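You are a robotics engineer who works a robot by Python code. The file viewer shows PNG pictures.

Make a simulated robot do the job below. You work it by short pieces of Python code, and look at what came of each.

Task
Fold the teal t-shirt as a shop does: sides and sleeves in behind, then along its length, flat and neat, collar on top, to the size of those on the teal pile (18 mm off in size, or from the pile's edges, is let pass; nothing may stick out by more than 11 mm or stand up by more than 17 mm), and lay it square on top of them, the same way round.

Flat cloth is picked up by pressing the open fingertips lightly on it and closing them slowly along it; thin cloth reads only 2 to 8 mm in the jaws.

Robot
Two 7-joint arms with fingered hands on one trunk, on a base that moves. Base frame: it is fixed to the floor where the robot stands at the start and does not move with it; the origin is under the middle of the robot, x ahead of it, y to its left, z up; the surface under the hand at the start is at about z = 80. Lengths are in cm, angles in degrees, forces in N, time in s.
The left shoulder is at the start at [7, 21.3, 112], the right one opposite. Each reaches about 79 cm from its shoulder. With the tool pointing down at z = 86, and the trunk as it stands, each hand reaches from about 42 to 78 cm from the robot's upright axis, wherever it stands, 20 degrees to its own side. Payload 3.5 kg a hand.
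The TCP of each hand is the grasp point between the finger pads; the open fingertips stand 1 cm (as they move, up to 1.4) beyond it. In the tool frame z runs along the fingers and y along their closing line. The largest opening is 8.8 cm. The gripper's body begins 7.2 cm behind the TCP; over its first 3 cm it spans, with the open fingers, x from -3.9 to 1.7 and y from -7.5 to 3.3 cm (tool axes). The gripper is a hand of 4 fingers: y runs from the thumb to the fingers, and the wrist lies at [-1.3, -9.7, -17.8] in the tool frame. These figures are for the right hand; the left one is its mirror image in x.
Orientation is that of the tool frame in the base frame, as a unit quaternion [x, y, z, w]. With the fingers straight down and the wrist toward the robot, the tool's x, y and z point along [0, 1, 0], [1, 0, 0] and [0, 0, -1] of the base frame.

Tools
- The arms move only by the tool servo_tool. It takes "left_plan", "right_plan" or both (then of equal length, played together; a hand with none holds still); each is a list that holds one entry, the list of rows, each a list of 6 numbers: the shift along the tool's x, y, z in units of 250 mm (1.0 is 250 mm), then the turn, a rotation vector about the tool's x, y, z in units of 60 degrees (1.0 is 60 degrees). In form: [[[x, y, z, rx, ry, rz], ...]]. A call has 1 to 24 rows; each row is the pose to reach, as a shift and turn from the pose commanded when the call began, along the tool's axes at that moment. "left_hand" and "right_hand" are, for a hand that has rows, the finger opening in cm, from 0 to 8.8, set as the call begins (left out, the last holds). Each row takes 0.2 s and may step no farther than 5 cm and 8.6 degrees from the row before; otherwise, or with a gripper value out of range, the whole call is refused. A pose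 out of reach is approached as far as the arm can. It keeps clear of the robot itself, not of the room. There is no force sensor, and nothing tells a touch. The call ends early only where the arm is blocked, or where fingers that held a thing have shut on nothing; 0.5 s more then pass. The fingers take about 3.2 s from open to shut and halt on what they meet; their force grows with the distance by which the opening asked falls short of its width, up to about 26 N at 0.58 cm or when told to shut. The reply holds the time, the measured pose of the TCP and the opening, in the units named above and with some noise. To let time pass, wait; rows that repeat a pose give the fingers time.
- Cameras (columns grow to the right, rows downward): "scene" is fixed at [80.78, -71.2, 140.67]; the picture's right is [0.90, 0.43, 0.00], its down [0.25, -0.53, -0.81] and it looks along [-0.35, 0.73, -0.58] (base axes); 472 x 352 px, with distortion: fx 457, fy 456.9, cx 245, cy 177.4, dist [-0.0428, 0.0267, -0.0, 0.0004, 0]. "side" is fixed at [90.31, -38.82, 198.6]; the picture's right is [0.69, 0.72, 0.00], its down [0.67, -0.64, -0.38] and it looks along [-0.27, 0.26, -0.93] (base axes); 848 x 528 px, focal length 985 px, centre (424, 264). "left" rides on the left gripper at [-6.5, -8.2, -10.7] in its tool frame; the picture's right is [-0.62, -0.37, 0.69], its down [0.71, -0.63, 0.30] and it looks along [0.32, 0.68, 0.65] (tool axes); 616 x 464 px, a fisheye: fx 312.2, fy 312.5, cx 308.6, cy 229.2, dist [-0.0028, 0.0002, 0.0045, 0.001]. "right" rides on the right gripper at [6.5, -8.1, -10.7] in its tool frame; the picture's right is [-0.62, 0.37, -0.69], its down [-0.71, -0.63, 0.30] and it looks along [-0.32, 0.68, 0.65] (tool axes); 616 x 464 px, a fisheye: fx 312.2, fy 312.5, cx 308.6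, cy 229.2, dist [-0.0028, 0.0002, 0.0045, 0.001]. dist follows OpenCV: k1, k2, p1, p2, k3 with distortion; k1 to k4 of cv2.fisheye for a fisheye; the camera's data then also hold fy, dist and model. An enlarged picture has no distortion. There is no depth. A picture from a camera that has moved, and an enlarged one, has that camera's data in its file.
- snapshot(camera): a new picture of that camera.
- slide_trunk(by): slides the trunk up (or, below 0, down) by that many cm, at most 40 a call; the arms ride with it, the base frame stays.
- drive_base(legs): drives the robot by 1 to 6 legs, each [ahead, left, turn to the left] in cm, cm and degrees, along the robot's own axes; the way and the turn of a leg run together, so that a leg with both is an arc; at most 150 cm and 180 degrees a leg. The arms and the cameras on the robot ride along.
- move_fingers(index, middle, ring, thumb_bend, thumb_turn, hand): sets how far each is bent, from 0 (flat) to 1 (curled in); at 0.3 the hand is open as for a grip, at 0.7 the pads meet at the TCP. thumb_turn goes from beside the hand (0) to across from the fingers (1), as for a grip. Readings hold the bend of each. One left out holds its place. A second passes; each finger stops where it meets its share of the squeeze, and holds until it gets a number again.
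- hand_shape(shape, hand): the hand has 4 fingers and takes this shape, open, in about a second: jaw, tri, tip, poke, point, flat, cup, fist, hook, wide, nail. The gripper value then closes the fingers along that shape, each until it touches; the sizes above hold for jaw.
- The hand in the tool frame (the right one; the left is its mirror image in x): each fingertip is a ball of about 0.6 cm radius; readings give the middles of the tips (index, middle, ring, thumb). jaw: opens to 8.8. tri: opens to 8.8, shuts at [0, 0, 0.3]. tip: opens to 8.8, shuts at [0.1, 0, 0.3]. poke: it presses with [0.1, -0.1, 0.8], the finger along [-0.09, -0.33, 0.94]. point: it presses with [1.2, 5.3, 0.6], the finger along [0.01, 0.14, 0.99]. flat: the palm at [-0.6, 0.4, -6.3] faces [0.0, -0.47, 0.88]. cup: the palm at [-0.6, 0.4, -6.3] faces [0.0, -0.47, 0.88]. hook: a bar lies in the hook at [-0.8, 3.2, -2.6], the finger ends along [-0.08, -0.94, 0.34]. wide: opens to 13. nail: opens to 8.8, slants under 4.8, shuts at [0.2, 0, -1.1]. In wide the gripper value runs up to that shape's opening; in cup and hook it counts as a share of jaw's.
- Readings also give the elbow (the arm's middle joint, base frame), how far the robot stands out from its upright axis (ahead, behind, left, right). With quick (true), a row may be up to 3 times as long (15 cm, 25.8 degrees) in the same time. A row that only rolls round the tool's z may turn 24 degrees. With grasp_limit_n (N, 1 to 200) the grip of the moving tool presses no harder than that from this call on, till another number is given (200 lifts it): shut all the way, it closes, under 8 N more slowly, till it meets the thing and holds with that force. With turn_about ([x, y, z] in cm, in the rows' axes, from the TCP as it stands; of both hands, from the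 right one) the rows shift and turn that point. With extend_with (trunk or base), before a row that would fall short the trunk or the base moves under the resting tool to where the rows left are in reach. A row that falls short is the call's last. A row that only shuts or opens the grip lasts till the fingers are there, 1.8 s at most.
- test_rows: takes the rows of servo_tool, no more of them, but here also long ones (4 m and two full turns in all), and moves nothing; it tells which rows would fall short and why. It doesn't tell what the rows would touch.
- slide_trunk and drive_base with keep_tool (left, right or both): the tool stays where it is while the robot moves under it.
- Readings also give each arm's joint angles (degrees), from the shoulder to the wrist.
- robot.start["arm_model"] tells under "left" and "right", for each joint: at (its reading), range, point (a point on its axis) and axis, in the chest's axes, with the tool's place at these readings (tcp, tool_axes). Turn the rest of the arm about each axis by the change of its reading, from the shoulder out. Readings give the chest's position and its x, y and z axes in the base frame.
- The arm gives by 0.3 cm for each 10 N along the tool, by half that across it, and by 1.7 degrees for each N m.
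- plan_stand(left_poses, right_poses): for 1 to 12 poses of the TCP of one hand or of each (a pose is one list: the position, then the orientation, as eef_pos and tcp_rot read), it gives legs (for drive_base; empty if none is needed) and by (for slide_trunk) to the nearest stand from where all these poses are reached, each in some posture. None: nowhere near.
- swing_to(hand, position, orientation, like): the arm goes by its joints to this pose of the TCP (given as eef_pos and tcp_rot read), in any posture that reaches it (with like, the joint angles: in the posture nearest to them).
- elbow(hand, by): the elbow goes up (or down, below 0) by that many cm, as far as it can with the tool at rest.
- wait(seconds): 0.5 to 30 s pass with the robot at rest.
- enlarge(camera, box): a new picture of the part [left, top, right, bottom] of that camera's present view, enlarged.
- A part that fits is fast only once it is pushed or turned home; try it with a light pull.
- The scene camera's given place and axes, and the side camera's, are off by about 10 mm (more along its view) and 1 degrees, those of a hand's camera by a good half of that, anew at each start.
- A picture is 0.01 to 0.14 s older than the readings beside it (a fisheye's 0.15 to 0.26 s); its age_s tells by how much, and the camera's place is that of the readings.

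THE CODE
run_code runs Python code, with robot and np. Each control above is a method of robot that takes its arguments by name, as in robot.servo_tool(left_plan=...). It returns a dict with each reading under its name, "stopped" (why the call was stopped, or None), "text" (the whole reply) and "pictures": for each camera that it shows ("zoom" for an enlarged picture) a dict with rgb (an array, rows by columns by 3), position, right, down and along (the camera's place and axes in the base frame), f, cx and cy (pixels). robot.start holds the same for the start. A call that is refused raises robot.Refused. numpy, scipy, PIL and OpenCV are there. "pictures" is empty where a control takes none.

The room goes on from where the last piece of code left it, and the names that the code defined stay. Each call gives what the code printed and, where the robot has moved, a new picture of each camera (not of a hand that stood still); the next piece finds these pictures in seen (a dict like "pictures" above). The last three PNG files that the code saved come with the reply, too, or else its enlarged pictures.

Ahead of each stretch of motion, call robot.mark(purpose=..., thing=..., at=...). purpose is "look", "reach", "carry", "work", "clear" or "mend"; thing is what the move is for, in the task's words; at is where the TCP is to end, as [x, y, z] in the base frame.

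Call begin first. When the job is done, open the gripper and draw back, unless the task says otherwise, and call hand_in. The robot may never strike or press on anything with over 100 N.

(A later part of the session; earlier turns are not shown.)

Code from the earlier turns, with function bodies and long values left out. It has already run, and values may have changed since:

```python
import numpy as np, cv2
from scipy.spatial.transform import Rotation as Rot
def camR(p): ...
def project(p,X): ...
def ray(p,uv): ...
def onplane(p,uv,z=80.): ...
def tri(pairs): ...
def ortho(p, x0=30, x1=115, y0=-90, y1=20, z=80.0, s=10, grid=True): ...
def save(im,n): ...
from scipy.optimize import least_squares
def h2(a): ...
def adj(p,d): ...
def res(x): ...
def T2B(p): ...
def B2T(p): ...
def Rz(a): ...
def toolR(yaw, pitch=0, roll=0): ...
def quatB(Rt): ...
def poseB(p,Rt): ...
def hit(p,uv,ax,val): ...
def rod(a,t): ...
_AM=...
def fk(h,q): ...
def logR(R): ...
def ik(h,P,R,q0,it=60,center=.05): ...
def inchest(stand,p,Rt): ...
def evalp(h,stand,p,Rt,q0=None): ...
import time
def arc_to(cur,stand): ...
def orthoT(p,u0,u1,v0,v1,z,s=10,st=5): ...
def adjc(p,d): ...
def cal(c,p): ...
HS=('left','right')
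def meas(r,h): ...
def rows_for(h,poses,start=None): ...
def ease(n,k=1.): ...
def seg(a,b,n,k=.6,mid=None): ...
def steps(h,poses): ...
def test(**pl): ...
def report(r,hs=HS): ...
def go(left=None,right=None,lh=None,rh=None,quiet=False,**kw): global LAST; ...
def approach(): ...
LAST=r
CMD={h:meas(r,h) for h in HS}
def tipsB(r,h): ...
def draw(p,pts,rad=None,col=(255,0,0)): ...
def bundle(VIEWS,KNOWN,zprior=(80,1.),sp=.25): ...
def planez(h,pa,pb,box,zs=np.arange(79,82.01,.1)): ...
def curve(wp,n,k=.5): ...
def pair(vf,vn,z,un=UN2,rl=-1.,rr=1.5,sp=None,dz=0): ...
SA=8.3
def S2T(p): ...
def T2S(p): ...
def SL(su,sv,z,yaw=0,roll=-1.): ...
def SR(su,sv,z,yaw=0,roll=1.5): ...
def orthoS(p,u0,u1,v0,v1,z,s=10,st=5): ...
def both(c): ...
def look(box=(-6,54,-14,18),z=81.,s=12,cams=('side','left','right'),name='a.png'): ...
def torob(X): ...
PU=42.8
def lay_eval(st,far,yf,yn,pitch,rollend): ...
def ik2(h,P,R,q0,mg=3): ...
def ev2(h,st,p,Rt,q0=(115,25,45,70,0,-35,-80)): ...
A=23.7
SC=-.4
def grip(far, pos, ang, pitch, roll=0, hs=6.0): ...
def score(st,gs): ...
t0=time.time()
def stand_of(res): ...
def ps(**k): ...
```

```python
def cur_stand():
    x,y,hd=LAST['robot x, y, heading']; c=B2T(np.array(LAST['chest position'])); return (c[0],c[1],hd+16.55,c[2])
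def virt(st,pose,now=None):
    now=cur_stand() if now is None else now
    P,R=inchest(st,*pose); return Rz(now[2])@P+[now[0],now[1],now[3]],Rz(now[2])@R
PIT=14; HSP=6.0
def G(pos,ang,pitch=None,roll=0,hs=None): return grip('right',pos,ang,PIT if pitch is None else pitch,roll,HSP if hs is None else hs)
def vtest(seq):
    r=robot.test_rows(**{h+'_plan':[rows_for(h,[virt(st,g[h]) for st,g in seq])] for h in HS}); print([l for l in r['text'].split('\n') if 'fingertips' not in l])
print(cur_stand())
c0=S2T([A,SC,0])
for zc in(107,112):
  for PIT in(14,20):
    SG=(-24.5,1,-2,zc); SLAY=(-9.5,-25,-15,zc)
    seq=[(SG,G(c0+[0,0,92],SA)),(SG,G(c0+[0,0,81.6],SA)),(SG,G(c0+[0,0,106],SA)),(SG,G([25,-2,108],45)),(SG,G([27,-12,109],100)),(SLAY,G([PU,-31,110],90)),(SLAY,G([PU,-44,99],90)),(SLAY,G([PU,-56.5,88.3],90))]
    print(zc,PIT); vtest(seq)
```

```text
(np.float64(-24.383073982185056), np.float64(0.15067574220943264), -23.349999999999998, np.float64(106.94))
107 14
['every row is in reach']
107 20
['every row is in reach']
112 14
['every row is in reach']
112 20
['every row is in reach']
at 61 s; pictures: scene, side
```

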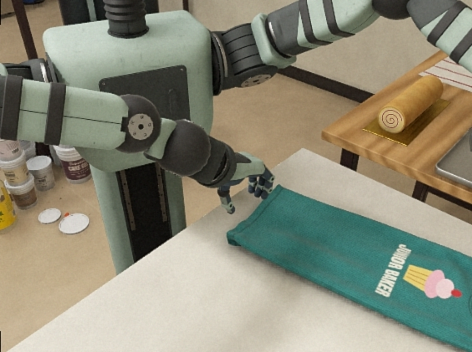

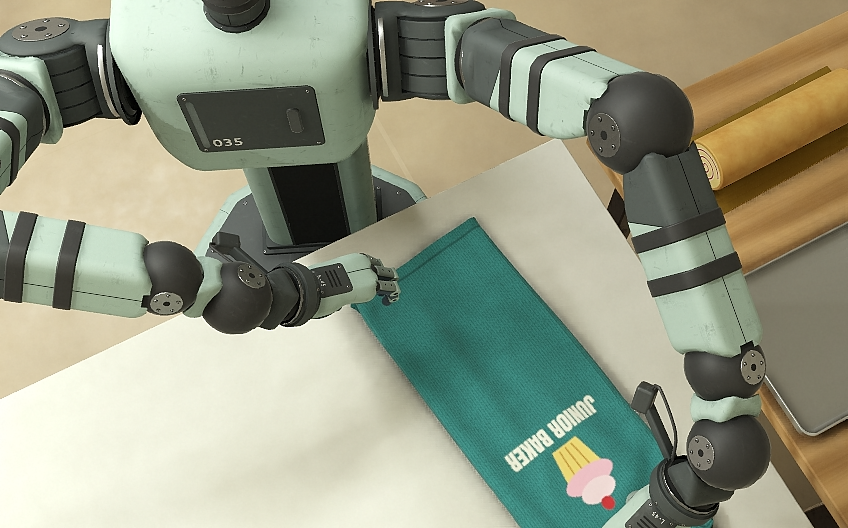

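```python
def fullseq(SG,SLAY,vend=-56.5,pit_g=None,pit_l=None,hs=None,pu=PU):
    return [(SG,G(c0+[0,0,92],SA,pit_g,0,hs)),(SG,G(c0+[0,0,81.6],SA,pit_g,0,hs)),(SG,G(c0+[0,0,106],SA,pit_g,0,hs)),(SG,G([25,-2,108],45,pit_g,0,hs)),(SG,G([27,-12,109],100,pit_l,0,hs)),(SLAY,G([pu,-31,110],90,pit_l,0,hs)),(SLAY,G([pu,-44,99],90,pit_l,0,hs)),(SLAY,G([pu,vend,88.3],90,pit_l,0,hs))]
PIT=14
for lab,a in [('hs2',dict(SG=(-24.5,1,-2,110),SLAY=(-9.5,-25,-15,110),hs=2)),('p8',dict(SG=(-24.5,1,-2,110),SLAY=(-9.5,-25,-15,110),pit_g=8,pit_l=8)),
  ('off',dict(SG=(-24.5,1,-2,110),SLAY=(-11,-24.5,-15,110),vend=-58)),('off18',dict(SG=(-24.5,1,-2,110),SLAY=(-11,-24.5,-15,110),vend=-58,pit_l=18)),
  ('hs7',dict(SG=(-24.5,1,-2,110),SLAY=(-9.5,-25,-15,110),hs=7,vend=-57.5)),('G-10',dict(SG=(-24.4,.15,-10,107),SLAY=(-9.5,-25,-15,107),pit_g=10))]:
    print(lab); vtest(fullseq(**a))
```

```text
hs2
["right hand would fall short: row 3 (row 3: the arm would meet the robot's body; short by 1.1 cm and 0.0 degrees; another posture of the arm reaches the last pose; with extend_with the robot looks for a place from which the rows are in reach)"]
p8
["right hand would fall short: row 6 (row 6: the arm would meet the robot's body; short by 0.3 cm and 0.0 degrees; another posture of the arm reaches the last pose; with extend_with the robot looks for a place from which the rows are in reach)"]
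off
['right hand would fall short: row 8 (row 8: the arm is stretched; short by 0.9 cm and 0.0 degrees; the last pose is in reach with the trunk moved by -5.0 cm; with extend_with the robot looks for a place from which the rows are in reach)']
off18
['every row is in reach']
hs7
['every row is in reach']
G-10
["right hand would fall short: row 3 (row 3: the arm would meet the robot's body; short by 2.4 cm and 0.0 degrees; another posture of the arm reaches the last pose; with extend_with the robot looks for a place from which the rows are in reach)"]
at 61 s; pictures: scene, side
```

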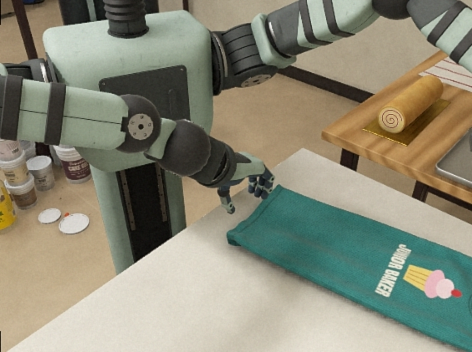

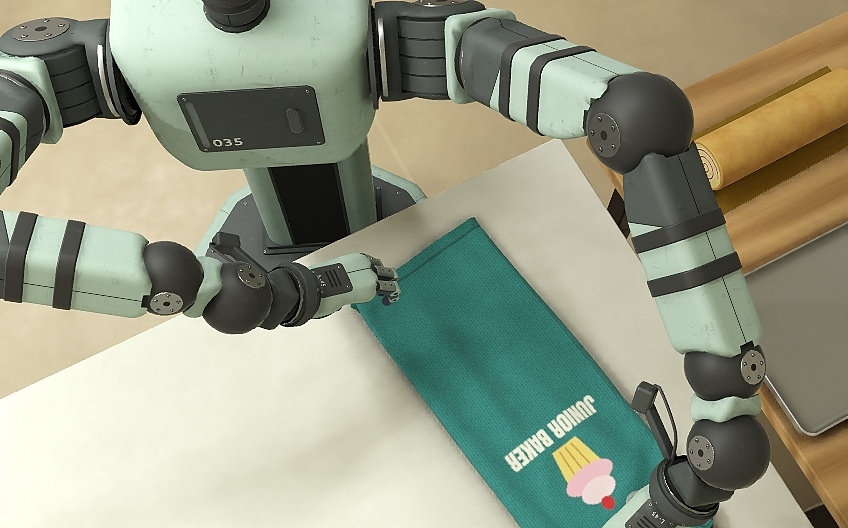

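```python
HSP=6.6; PIT=14; SG=(-24.4,.15,-1.5,cur_stand()[3])
robot.mark(purpose='reach',thing='teal t-shirt',at=[float(a) for a in T2B(c0+[0,0,81.7])])
g=G(c0+[0,0,89],SA); tl,tr=virt(SG,g['left']),virt(SG,g['right'])
pl=seg(CMD['left'],tl,17,.5,mid=(CMD['left'][0]+tl[0])/2+[0,5,2]); pr=seg(CMD['right'],tr,17,.5,mid=(CMD['right'][0]+tr[0])/2+[0,-5,2])
print(steps('left',pl),steps('right',pr))
def hpts(h,pose):
    sx=1 if h=='right' else -1
    P=[([7*sx,-9,-11.6],2.9),([4*sx,-9,-14],1.5),([-1.3*sx,-9.7,-17.8],4.7),([-1.3*sx,-6.5,-13.5],4.7),([-1*sx,-2.5,-8.5],3.5),([-2.5*sx,1.5,-7],1.6),([.5*sx,1.5,-7],1.6),([-2.5*sx,4,-3.5],1.2),([.7*sx,4,-3.5],1.2),([-2.3*sx,3.6,0],.8),([.5*sx,3.6,0],.8),([0,-3.6,0],.8),([0,-4,-4],1.5)]
    return np.array([pose[0]+pose[1]@np.array(p) for p,_ in P]),np.array([r for _,r in P])
def clear(a,b):
    A_,ra=hpts('left',a); B_,rb=hpts('right',b); return float((np.linalg.norm(A_[:,None]-B_[None],axis=2)-ra[:,None]-rb[None]).min())
print([round(clear(a,b),1) for a,b in zip(pl,pr)])
t=test(left=pl,right=pr)
if 'short' not in t['text'] and min(clear(a,b) for a,b in zip(pl,pr))>1.5:
    r=go(pl,pr,lh=6.0,rh=6.0)
    r=robot.drive_base(legs=[[0,0,21.85]]); LAST=r; print(r['stopped'],cur_stand()); CMD={h:meas(r,h) for h in HS}
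    for h in HS: print(h,T2S(CMD[h][0]).round(2),T2S(g[h][0]).round(2))
```

```text
(np.float64(1.6748781427582384), np.float64(9.291480971796899)) (np.float64(1.640834486746355), np.float64(7.836396724265166))
[26.0, 26.1, 26.5, 24.9, 22.6, 20.5, 18.6, 17.2, 15.2, 13.0, 11.1, 10.0, 9.5, 8.9, 7.3, 5.2, 3.6]
every row is in reach
left fingertips at the last pose, as now bent (base frame): [[73.3, -21.9, 88.6], [72.6, -23.1, 89.0], [72.0, -24.2, 89.6], [77.7, -24.9, 88.8]]
right fingertips at the last pose, as now bent (base frame): [[71.2, -35.9, 88.6], [70.5, -37.0, 89.1], [70.0, -38.2, 89.7], [66.4, -33.6, 88.9]]
Traceback (most recent call last):
  File "code50", line 16, in <module>
    r=go(pl,pr,lh=6.0,rh=6.0)
  File "code13", line 32, in go
    r=robot.servo_tool(**a); LAST=r
Refused: row 7 steps farther than a row can; nothing moved
at 61 s; pictures: scene, side
```

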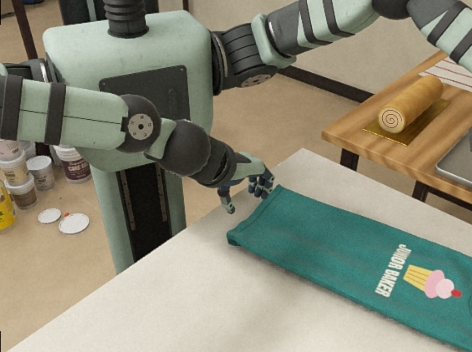

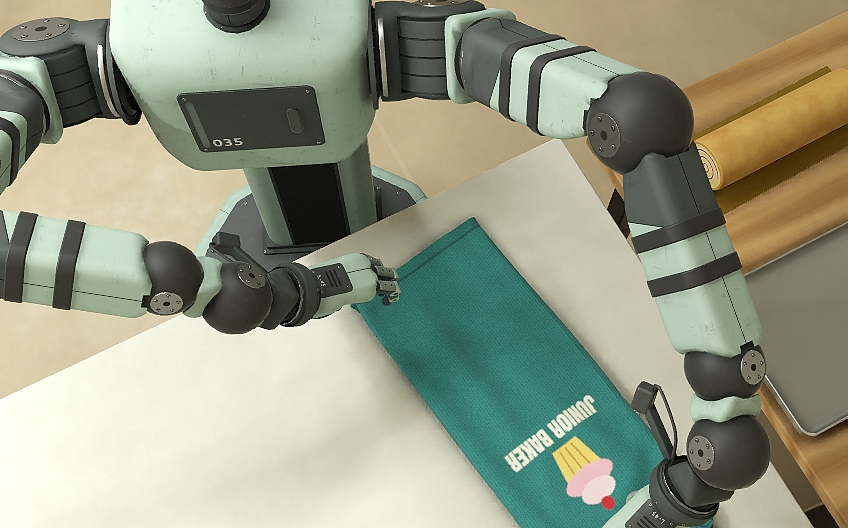

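```python
pl=seg(CMD['left'],tl,20,.4,mid=(CMD['left'][0]+tl[0])/2+[0,5,2]); pr=seg(CMD['right'],tr,20,.4,mid=(CMD['right'][0]+tr[0])/2+[0,-5,2])
print(steps('left',pl),steps('right',pr))
r=go(pl,pr,lh=6.0,rh=6.0)
if not r['stopped']:
    r=robot.drive_base(legs=[[0,0,21.85]]); LAST=r; print(r['stopped'],cur_stand()); CMD={h:meas(r,h) for h in HS}
    for h in HS: print(h,T2S(CMD[h][0]).round(2),T2S(g[h][0]).round(2))
    P10=look(box=(-6,54,-16,16))
```

```text
(np.float64(1.3664172827510805), np.float64(7.5377441429125565)) (np.float64(1.338312937255055), np.float64(6.357302316946506))
t 66.1 chest z 107.06
left p [26.58 -2.08 89.04] err [0.09 0.17 0.04] rot err [-0.  -0.1  0.2] gap 5.82 bend [0.43, 0.43, 0.43, 0.44, 0.99] 
   tips [[-0.5, 3.49, 0.34], [0.98, 3.63, 0.29], [2.32, 3.54, 0.0], [0.05, -3.65, 0.24]] q [119.5, 13.9, 5.5, 67.0, -61.6, -87.5, -119.5]
right p [ 23.41 -14.85  89.12] err [0.01 0.24 0.12] rot err [0.  0.1 0.3] gap 6.15 bend [0.42, 0.43, 0.42, 0.43, 0.99] 
   tips [[0.53, 3.59, 0.42], [-0.9, 3.65, 0.26], [-2.24, 3.69, -0.01], [0.02, -3.67, 0.28]] q [127.0, -13.4, 59.7, 91.4, 64.9, 1.4, -1.6]
None (np.float64(-24.340842445492235), np.float64(0.18408977082860747), -1.0500000000000007, np.float64(107.08))
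left [23.68  6.62 89.05] [23.7  6.2 89. ]
right [23.67 -6.53 89.13] [23.7 -7.  89. ]
at 68 s; pictures: scene, right, left, side, a.png
```

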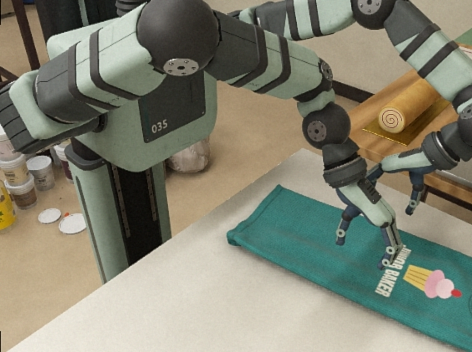

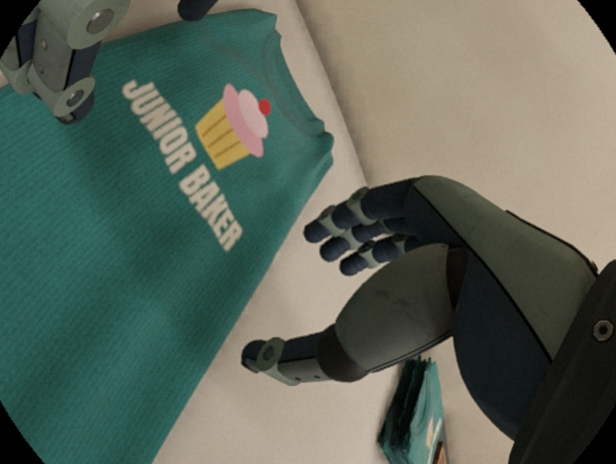

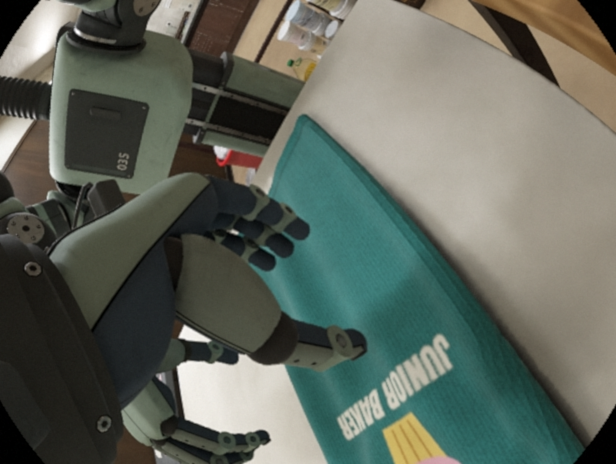

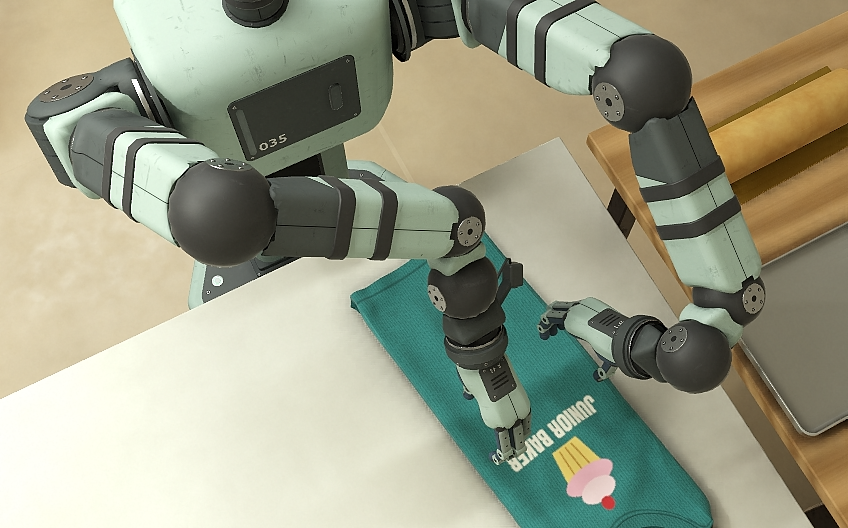

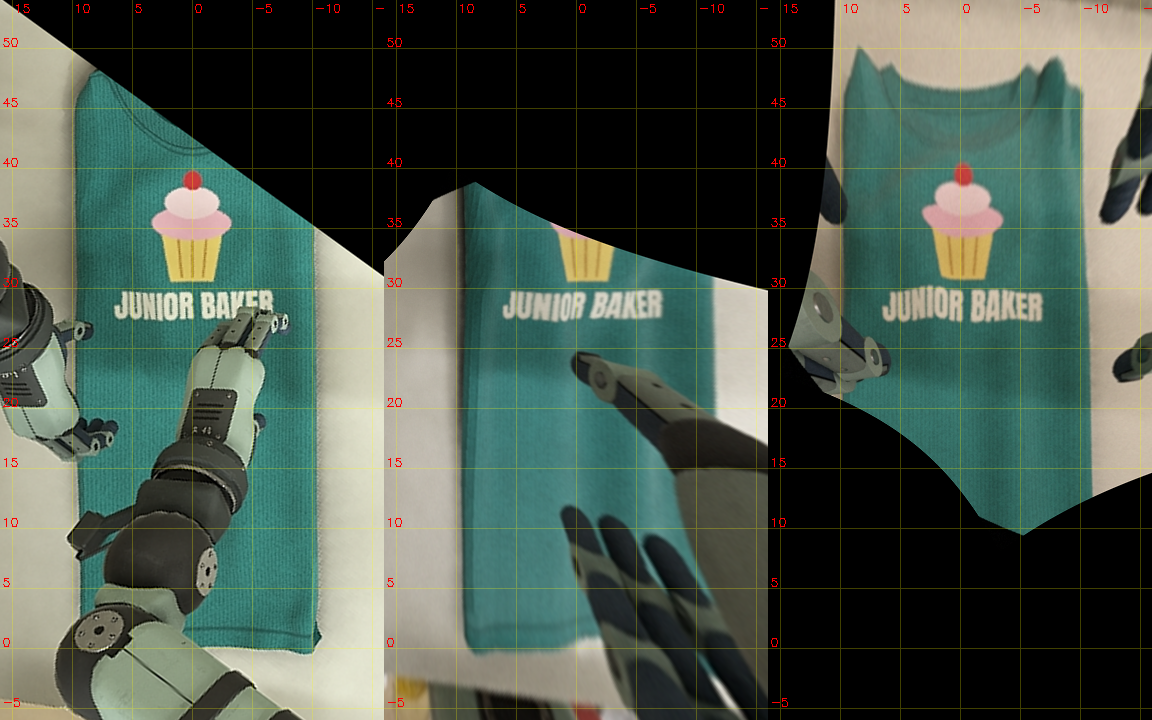

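```python
SC=-.5
def gz(zl,zr,su=None):
    su=A if su is None else su
    return G(S2T([su,SC,zl]),SA)['left'],G(S2T([su,SC,zr]),SA)['right']
a,b=gz(81.9,81.9)
r=go(seg(CMD['left'],a,7,.9),seg(CMD['right'],b,7,.9))
a,b=gz(81.55,81.55)
r=go([a],[b])
```

```text
t 70.1 chest z 107.08
left p [23.65 16.74 81.89] err [-0.08 -0.02 -0.01] rot err [ 0.  -0.2  0.3] gap 5.82 bend [0.43, 0.43, 0.43, 0.44, 0.99] 
   tips [[-0.5, 3.49, 0.34], [0.98, 3.63, 0.29], [2.32, 3.54, 0.0], [0.05, -3.65, 0.24]] q [110.7, 8.5, -2.3, 63.3, -63.8, -77.6, -123.9]
right p [25.59  3.76 81.94] err [-0.05  0.06  0.04] rot err [ 0.2 -0.2 -0.1] gap 6.15 bend [0.42, 0.43, 0.42, 0.43, 0.99] 
   tips [[0.53, 3.59, 0.42], [-0.9, 3.65, 0.26], [-2.24, 3.69, -0.01], [0.02, -3.67, 0.28]] q [115.9, -14.7, 56.3, 90.3, 64.7, 11.7, 0.3]
t 70.8 chest z 107.11
left p [23.62 16.75 81.6 ] err [-0.11 -0.01  0.05] rot err [-0.1 -0.1  0.3] gap 5.82 bend [0.43, 0.43, 0.43, 0.44, 0.99] 
   tips [[-0.5, 3.49, 0.34], [0.98, 3.63, 0.29], [2.32, 3.54, 0.0], [0.05, -3.65, 0.24]] q [110.3, 8.4, -2.7, 63.1, -63.9, -77.2, -124.1]
right p [25.66  3.81 81.71] err [0.02 0.11 0.16] rot err [ 0.1 -0.2  0.1] gap 6.15 bend [0.42, 0.43, 0.42, 0.42, 0.99] 
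   tips [[0.53, 3.59, 0.42], [-0.9, 3.65, 0.26], [-2.24, 3.69, -0.01], [0.02, -3.67, 0.28]] q [115.6, -14.9, 56.0, 90.0, 64.5, 12.0, 0.4]
at 71 s; pictures: scene, right, left, side
```

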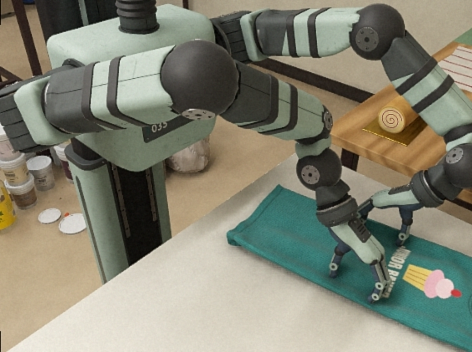

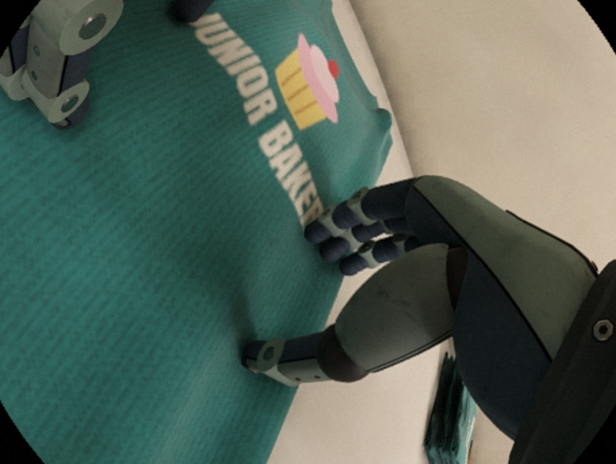

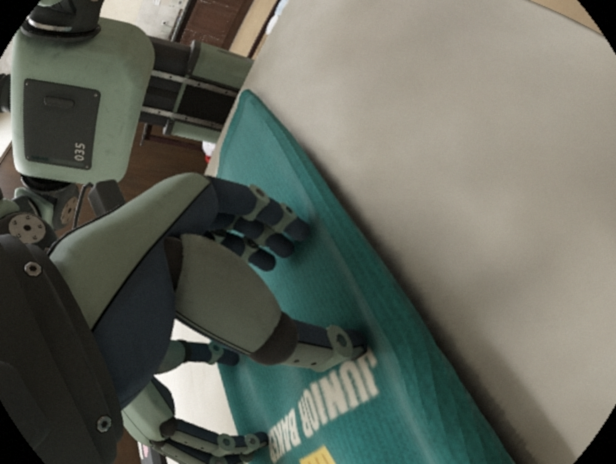

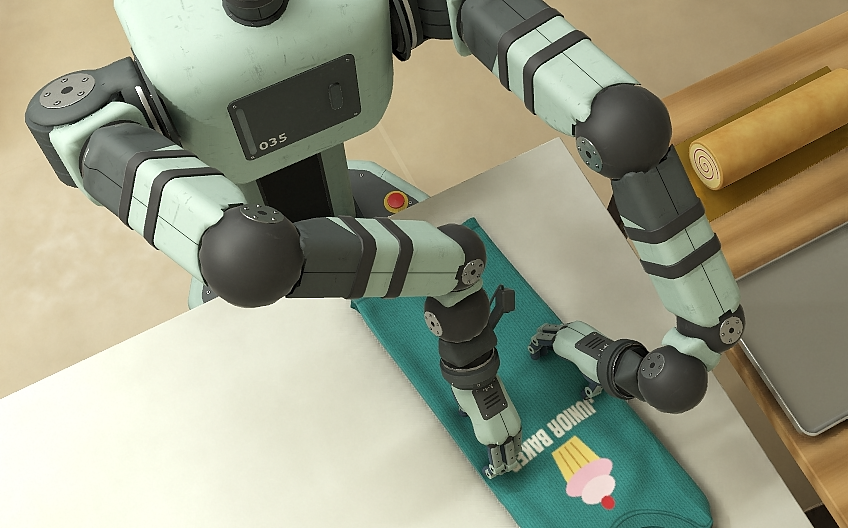

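```python
RX=Rot.from_euler('x',-1.6,degrees=True).as_matrix()
a,b=gz(81.25,81.33); a=(a[0],a[1]@RX); b=(b[0],b[1]@RX)
r=go([a]*2,[b]*2)
r=go([a]*5,[b]*5,lh=3.2,rh=3.2)
robot.enlarge(camera='scene',box=[300,190,450,320]); robot.enlarge(camera='left',box=[230,170,450,390]);
```

```text
t 71.6 chest z 107.11
left p [23.66 16.77 81.47] err [-0.07  0.01  0.22] rot err [ 0.2 -0.3  0.2] gap 5.88 bend [0.43, 0.43, 0.43, 0.44, 0.99] 
   tips [[-0.44, 3.55, 0.25], [0.98, 3.63, 0.29], [2.32, 3.54, 0.0], [0.12, -3.72, 0.18]] q [108.4, 10.0, 1.2, 60.6, -62.2, -81.2, -123.5]
right p [25.65  3.79 81.65] err [0.02 0.1  0.32] rot err [0.2 0.2 0.2] gap 5.92 bend [0.43, 0.43, 0.42, 0.42, 0.99] 
   tips [[0.52, 3.62, 0.28], [-0.9, 3.65, 0.26], [-2.24, 3.69, -0.01], [-0.14, -3.72, 0.3]] q [115.6, -14.8, 55.7, 90.9, 64.2, 13.5, 0.9]
t 73.8 chest z 107.1
left p [23.59 16.74 81.49] err [-0.14 -0.01  0.24] rot err [-0.2  0.1  0.3] gap 1.55 bend [0.64, 0.63, 0.67, 0.63, 1.0] 
   tips [[-0.5, 1.33, 0.33], [0.92, 1.3, 0.29], [2.3, 0.98, 0.13], [0.03, -1.2, 0.07]] q [108.2, 10.6, 2.1, 60.6, -62.0, -81.9, -123.5]
right p [25.68  3.79 81.66] err [0.05 0.1  0.33] rot err [ 0.3 -0.1  0.2] gap 1.78 bend [0.64, 0.64, 0.67, 0.61, 1.0] 
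   tips [[0.52, 1.21, 0.3], [-0.89, 1.26, 0.37], [-2.31, 0.93, 0.12], [0.05, -1.23, 0.09]] q [115.6, -14.8, 55.7, 91.1, 64.2, 14.0, 1.3]
at 74 s; pictures: scene, right, left, side, 177_zoom.png, 178_zoom.png
```

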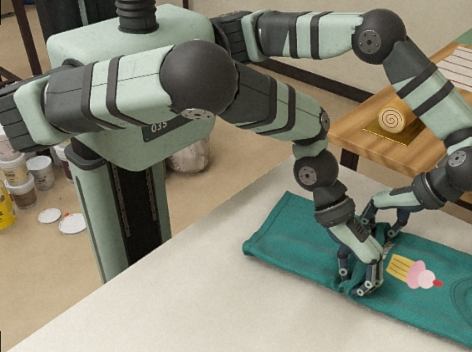

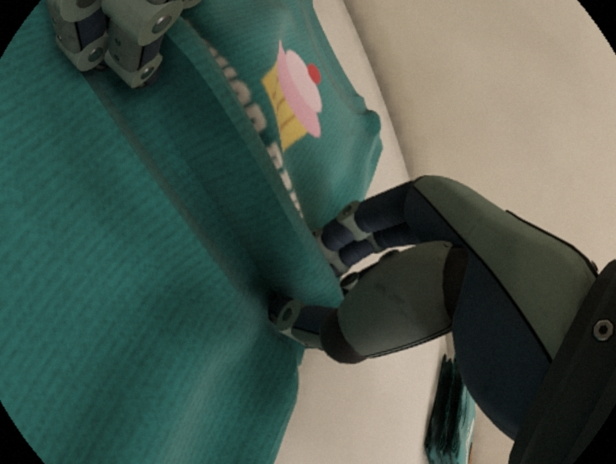

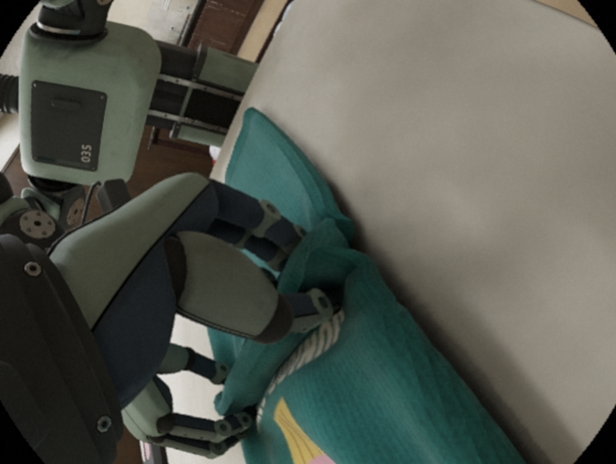

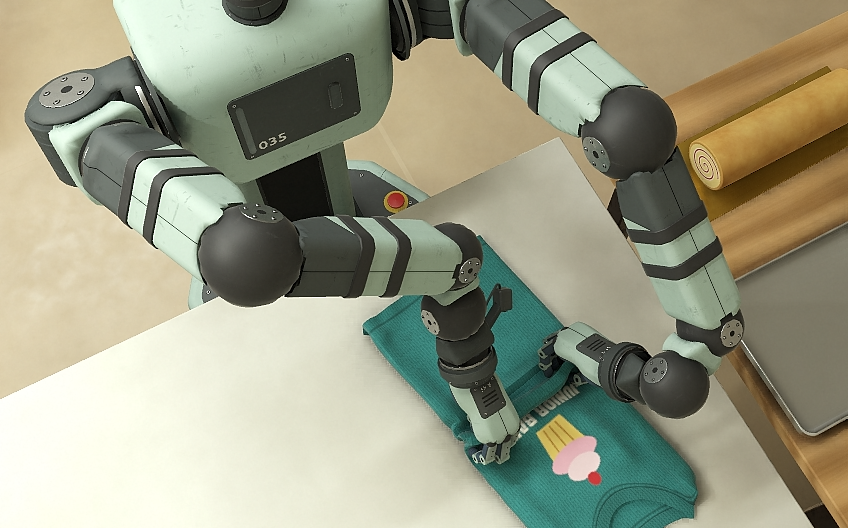

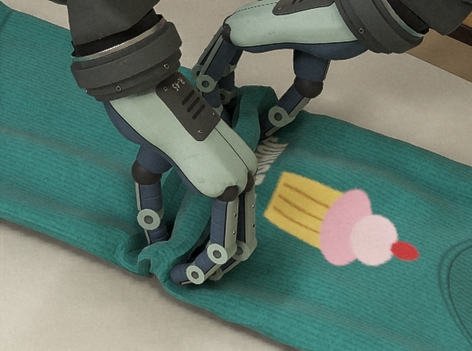

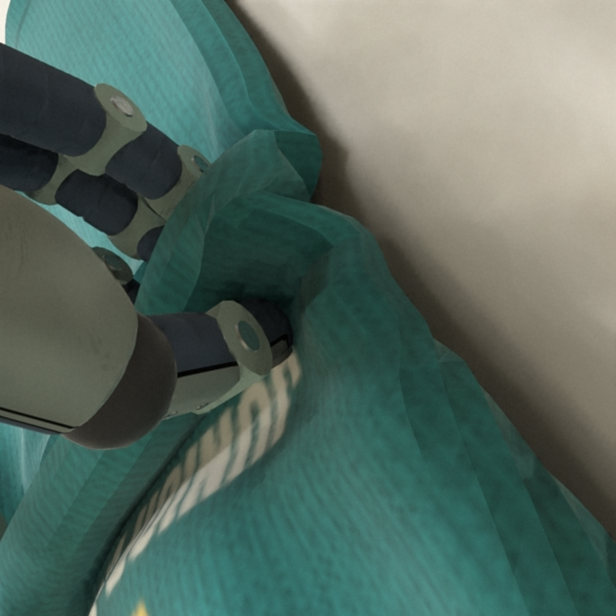

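```python
r=go([a]*3,[b]*3,lh=0,rh=0)
robot.mark(purpose='work',thing='teal t-shirt',at=[float(x) for x in T2B(c0+[0,0,107])])
def GG(pos,ang,pitch=None,roll=0,hs=None):
    g=G(pos,ang,pitch,roll,hs); return {h:(g[h][0],g[h][1]@RX) for h in HS}
g=GG(S2T([A,SC,91.5]),SA,hs=6.65)
r=go(seg(CMD['left'],g['left'],8,.7),seg(CMD['right'],g['right'],8,.7))
robot.enlarge(camera='scene',box=[270,140,472,320]); robot.enlarge(camera='left',box=[200,130,500,430]);
```

```text
t 77.1 chest z 107.1
left p [23.61 16.72 81.48] err [-0.13 -0.04  0.23] rot err [-0.1  0.   0.3] gap 0.57 bend [0.67, 0.68, 0.69, 0.67, 1.0] 
   tips [[-0.4, 1.09, 0.3], [1.0, 0.77, 0.28], [2.28, 0.54, 0.07], [0.02, -0.63, 0.06]] q [108.1, 10.7, 2.3, 60.4, -61.9, -82.1, -123.5]
right p [25.7   3.66 81.73] err [ 0.06 -0.03  0.4 ] rot err [ 0.3 -0.3 -0.1] gap 0.73 bend [0.69, 0.68, 0.68, 0.66, 1.0] 
   tips [[1.02, 0.86, 0.27], [-0.93, 0.82, 0.35], [-2.28, 0.66, 0.2], [0.27, -0.76, 0.05]] q [115.6, -14.8, 55.6, 91.1, 64.3, 14.0, 1.3]
t 80.0 chest z 107.16
left p [23.66 16.82 91.5 ] err [-0.06  0.01  0.  ] rot err [-0.2  0.1 -0.2] gap 0.42 bend [0.66, 0.68, 0.7, 0.68, 1.0] 
   tips [[-0.52, 0.96, 0.29], [0.9, 0.8, 0.3], [2.37, 0.51, 0.08], [-0.13, -0.56, 0.07]] q [119.6, 17.2, 14.3, 65.7, -57.1, -95.2, -117.6]
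right p [25.58  3.71 91.5 ] err [-0.06  0.06  0.  ] rot err [0.2 0.2 0.3] gap 0.36 bend [0.68, 0.69, 0.7, 0.67, 1.0] 
   tips [[0.4, 0.76, 0.24], [-0.83, 0.73, 0.26], [-2.31, 0.34, 0.11], [0.16, -0.63, 0.2]] q [127.6, -10.0, 63.9, 93.1, 68.8, 3.3, -3.2]
at 80 s; pictures: scene, right, left, side, 182_zoom.png, 183_zoom.png
```

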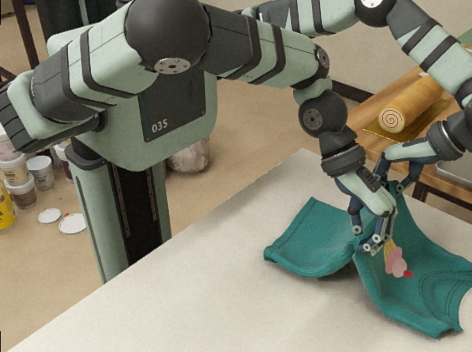

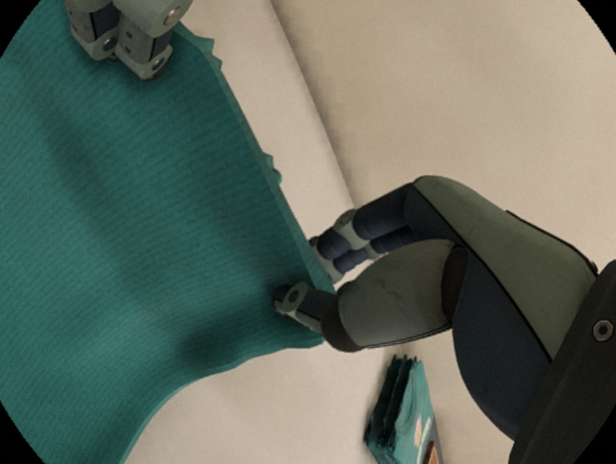

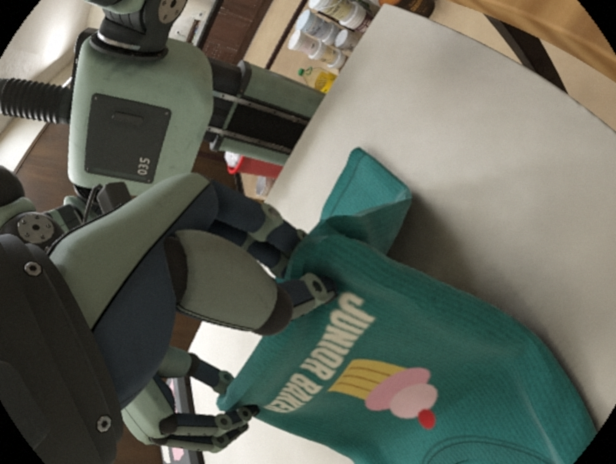

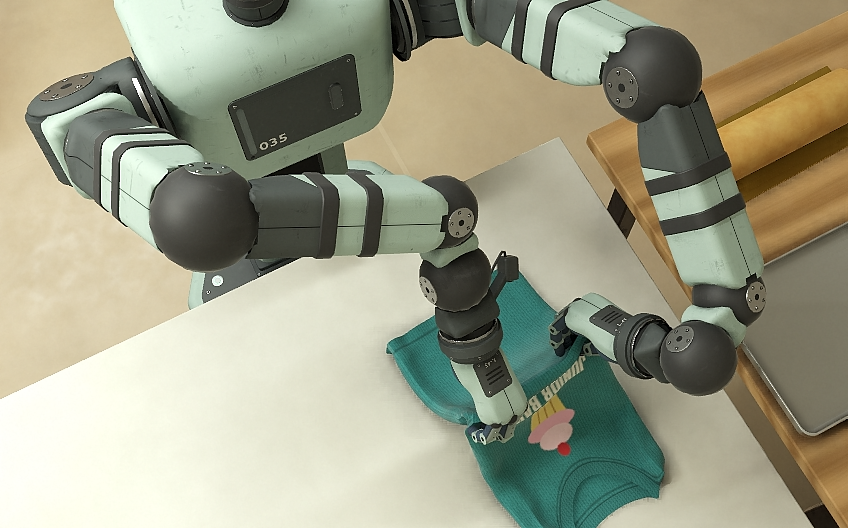

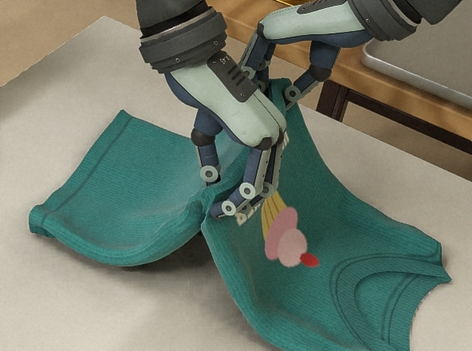

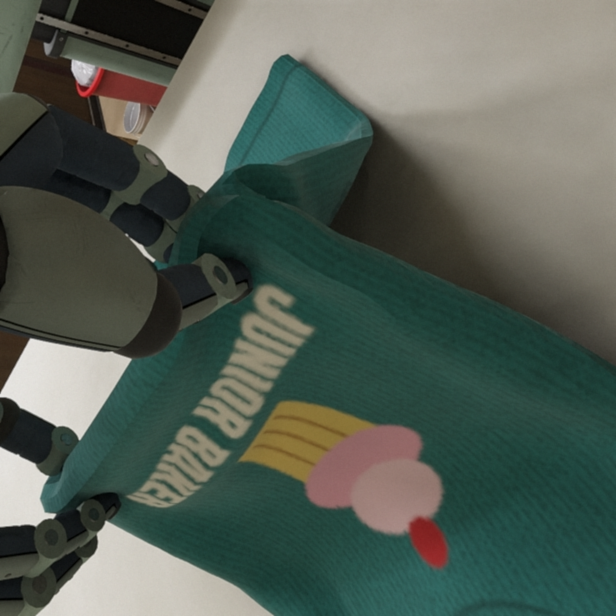

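```python
HS_=6.65
p1=S2T([A,SC,91.5]); p2=S2T([A,SC,105.5])
lift=[GG(p1+(p2-p1)*t,SA,hs=HS_) for t in ease(10,.7)]
p3=np.array([26.6,10.,107.])
rot=[GG(p2+(p3-p2)*t,SA+(104-SA)*t,hs=HS_) for t in ease(22,.7)]
t=test(**{h:[g[h] for g in lift[1::2]+rot[1::2]] for h in HS})
if 'short' not in t['text']:
    r=go(*[[g[h] for g in lift] for h in HS])
    robot.enlarge(camera='scene',box=[270,100,472,300]); robot.enlarge(camera='left',box=[200,130,534,464]);
```

```text
every row is in reach
left fingertips at the last pose, as now bent (base frame): [[71.7, -12.6, 106.6], [73.1, -12.5, 106.9], [74.4, -12.2, 107.4], [72.2, -11.0, 106.8]]
right fingertips at the last pose, as now bent (base frame): [[85.2, -11.5, 106.7], [86.4, -11.6, 107.0], [87.8, -12.0, 107.5], [85.3, -13.0, 106.8]]
t 82.4 chest z 107.09
left p [ 23.58  16.85 105.45] err [-0.15  0.05 -0.05] rot err [-0.3  0.2 -0. ] gap 0.42 bend [0.66, 0.68, 0.7, 0.68, 1.0] 
   tips [[-0.52, 0.96, 0.29], [0.9, 0.8, 0.3], [2.37, 0.51, 0.08], [-0.13, -0.56, 0.07]] q [129.1, 23.8, 36.0, 62.4, -32.1, -114.1, -120.8]
right p [ 25.62   3.63 105.5 ] err [-0.03 -0.02  0.  ] rot err [0.2 0.1 0.1] gap 0.36 bend [0.68, 0.69, 0.71, 0.67, 1.0] 
   tips [[0.4, 0.76, 0.24], [-0.83, 0.73, 0.26], [-2.33, 0.35, 0.04], [0.16, -0.63, 0.2]] q [144.1, -8.6, 66.7, 82.8, 71.1, -16.5, -15.5]
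at 83 s; pictures: scene, right, left, side, 187_zoom.png, 188_zoom.png
```

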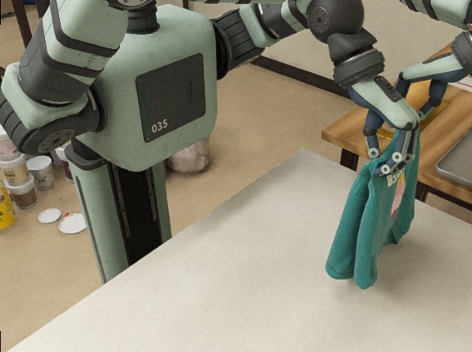

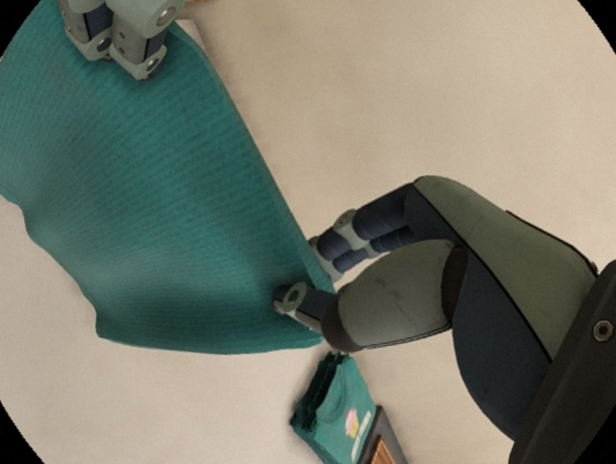

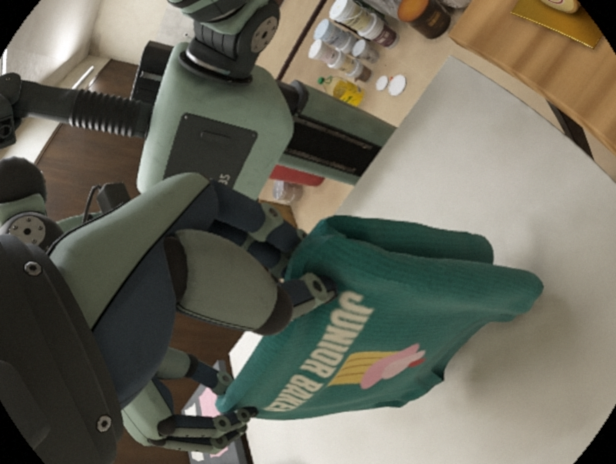

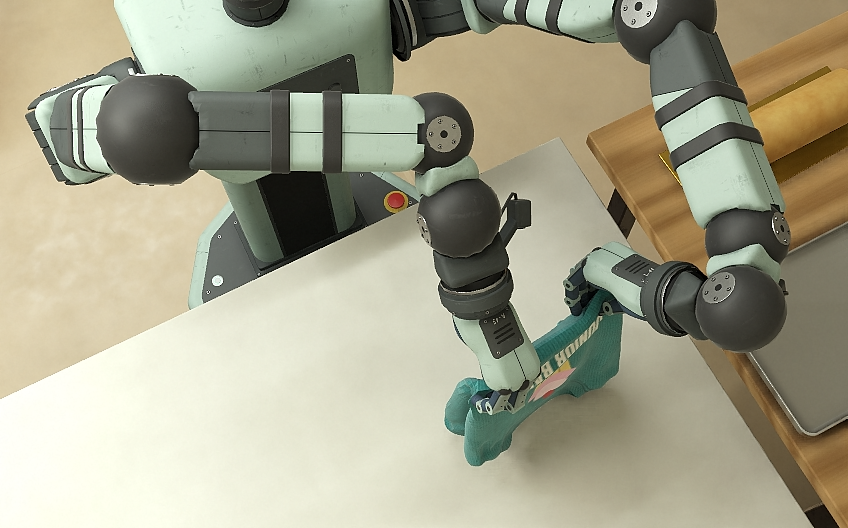

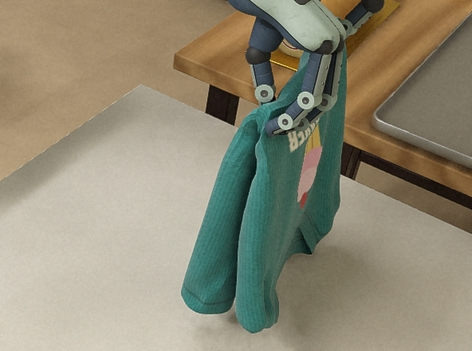

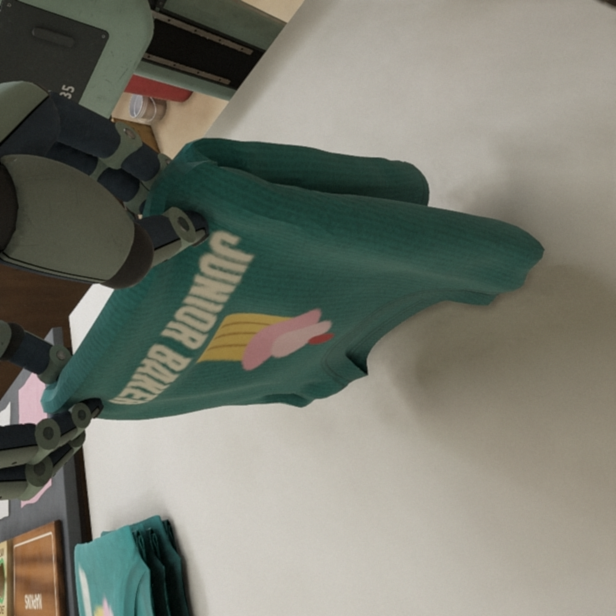

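```python
robot.mark(purpose='carry',thing='teal t-shirt',at=[float(x) for x in T2B([PU,-56.5,88.3])])
z0=LAST['chest position'][2]
r=robot.slide_trunk(by=3); LAST=r; print(r['stopped'],r['chest position'])
for h in HS: CMD[h]=(CMD[h][0]+[0,0,3.],CMD[h][1])
report(r)
p2=S2T([A,SC,108.5]); p3=np.array([26.6,10.,110.])
rot=[GG(p2+(p3-p2)*t,SA+(104-SA)*t,hs=HS_) for t in ease(22,.7)]
t=test(**{h:[g[h] for g in rot] for h in HS})
if 'short' not in t['text']:
    r=go(*[[g[h] for g in rot] for h in HS])
    robot.enlarge(camera='scene',box=[270,70,472,320]); robot.enlarge(camera='scene',box=[40,60,240,260]);
```

```text
None [27.35, -6.8, 110.1]
left p [ 23.66  16.78 108.4 ] err [-0.06 -0.02 -0.1 ] rot err [-0.2  0.2  0.1] gap 0.42 bend [0.66, 0.68, 0.7, 0.68, 1.0] 
   tips [[-0.52, 0.96, 0.29], [0.9, 0.8, 0.3], [2.37, 0.51, 0.08], [-0.13, -0.56, 0.07]] q [129.2, 23.7, 35.6, 62.6, -31.6, -113.8, -121.4]
right p [ 25.63   3.65 108.43] err [-0.01  0.01 -0.07] rot err [0.1 0.1 0. ] gap 0.36 bend [0.68, 0.69, 0.71, 0.67, 1.0] 
   tips [[0.4, 0.76, 0.24], [-0.83, 0.73, 0.26], [-2.33, 0.35, 0.04], [0.16, -0.63, 0.2]] q [143.9, -8.6, 66.9, 82.8, 71.3, -16.4, -15.5]
every row is in reach
left fingertips at the last pose, as now bent (base frame): [[71.7, -12.6, 109.6], [73.1, -12.5, 109.9], [74.4, -12.2, 110.5], [72.2, -11.0, 109.8]]
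right fingertips at the last pose, as now bent (base frame): [[85.2, -11.5, 109.7], [86.4, -11.6, 110.0], [87.9, -12.1, 110.5], [85.3, -13.0, 109.8]]
t 89.4 chest z 110.1
left p [ 19.98   8.46 109.95] err [-0.17  0.07 -0.05] rot err [ 0.  -0.2 -0.1] gap 0.17 bend [0.7, 0.69, 0.71, 0.68, 1.0] 
   tips [[-0.68, 0.75, 0.37], [1.2, 0.75, 0.24], [2.34, 0.3, -0.04], [0.2, -0.79, 0.15]] q [170.3, 24.0, 22.5, 116.1, -1.8, -32.4, -65.4]
right p [ 33.    11.61 110.02] err [-0.05  0.    0.02] rot err [-0.1  0.2 -0.2] gap 0.02 bend [0.65, 0.7, 0.71, 0.7, 0.98] 
   tips [[0.54, 0.96, 0.42], [-0.8, 0.65, 0.36], [-2.28, 0.04, -0.01], [0.84, -0.49, 0.11]] q [122.0, -11.6, 52.6, 34.5, 13.7, -69.4, -91.7]
at 90 s; pictures: scene, right, left, side, 193_zoom.png, 194_zoom.png
```

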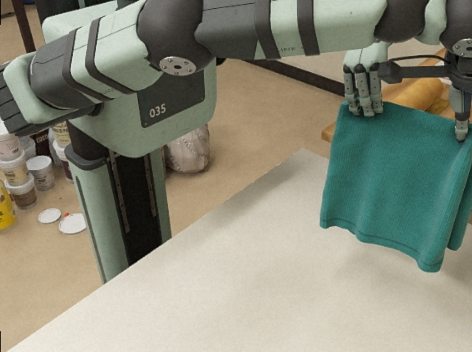

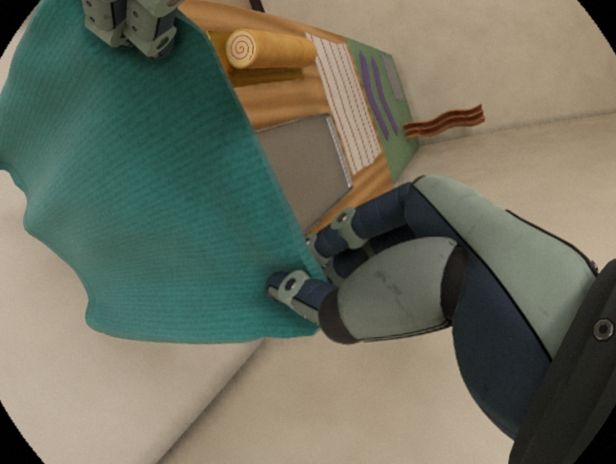

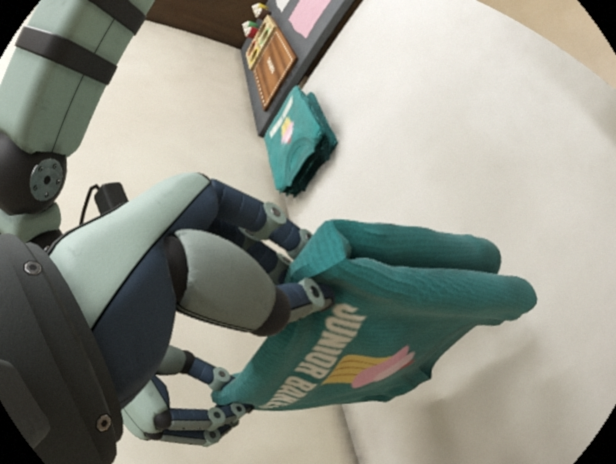

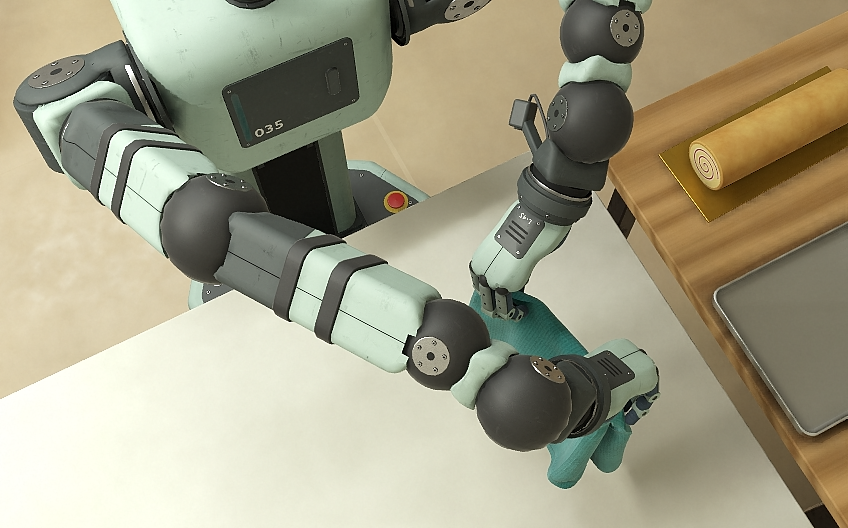

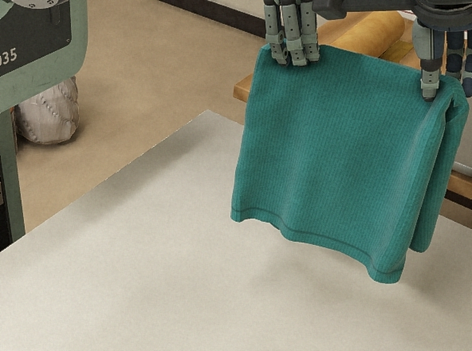

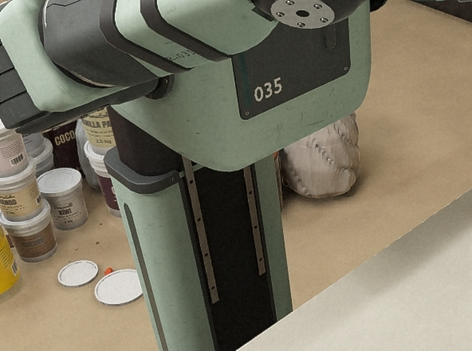

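```python
HS_=6.4
g=GG([26.6,10.,110.],104,hs=HS_); r=go([g['left']],[g['right']])
leg,tgt=arc_to(LAST['robot x, y, heading'],(-9.8,-24.8,-15)); print(leg)
st0=cur_stand(); rel={h:inchest(st0,*CMD[h]) for h in HS}
r=robot.drive_base(legs=[leg]); LAST=r; print(r['stopped'],cur_stand(),r['t'])
CMD={h:meas(r,h) for h in HS}; report(r)
P11={c:robot.snapshot(camera=c)['pictures'][c] for c in HS}
```

```text
t 91.3 chest z 110.1
left p [ 20.25   8.5  110.02] err [-0.14  0.05  0.02] rot err [ 0.  -0.2 -0.1] gap 0.17 bend [0.7, 0.69, 0.71, 0.68, 1.0] 
   tips [[-0.68, 0.75, 0.37], [1.2, 0.75, 0.24], [2.34, 0.18, -0.04], [0.2, -0.79, 0.15]] q [169.9, 24.0, 22.4, 115.5, -1.9, -32.6, -65.6]
right p [ 32.71  11.56 109.97] err [-0.1   0.01 -0.03] rot err [-0.1  0.4 -0.1] gap 0.02 bend [0.65, 0.7, 0.71, 0.7, 0.98] 
   tips [[0.54, 0.96, 0.42], [-0.97, 0.5, 0.26], [-2.28, 0.04, -0.01], [0.84, -0.49, 0.11]] q [122.8, -10.6, 53.2, 37.0, 14.1, -68.1, -91.7]
[18.21, -22.94, -13.85]
None (np.float64(-9.591598802316456), np.float64(-25.331636986491844), -14.849999999999998, np.float64(110.08)) 94.1
left p [ 35.73 -27.77 109.99] err [0. 0. 0.] rot err [0. 0. 0.] gap 0.17 bend [0.69, 0.69, 0.71, 0.68, 1.0] 
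   tips [[-0.68, 0.75, 0.37], [1.2, 0.75, 0.24], [2.34, 0.18, -0.04], [0.09, -0.67, 0.19]] q [169.9, 23.9, 22.4, 115.5, -1.9, -32.6, -65.6]
right p [ 48.58 -27.73 109.99] err [0. 0. 0.] rot err [0. 0. 0.] gap 0.0 bend [0.65, 0.7, 0.71, 0.7, 0.98] 
   tips [[0.54, 0.96, 0.42], [-0.92, 0.69, 0.3], [-2.28, 0.04, -0.01], [0.67, -0.49, 0.21]] q [123.0, -10.5, 53.2, 37.5, 14.1, -67.6, -91.9]
at 95 s; pictures: scene, right, left, side
```

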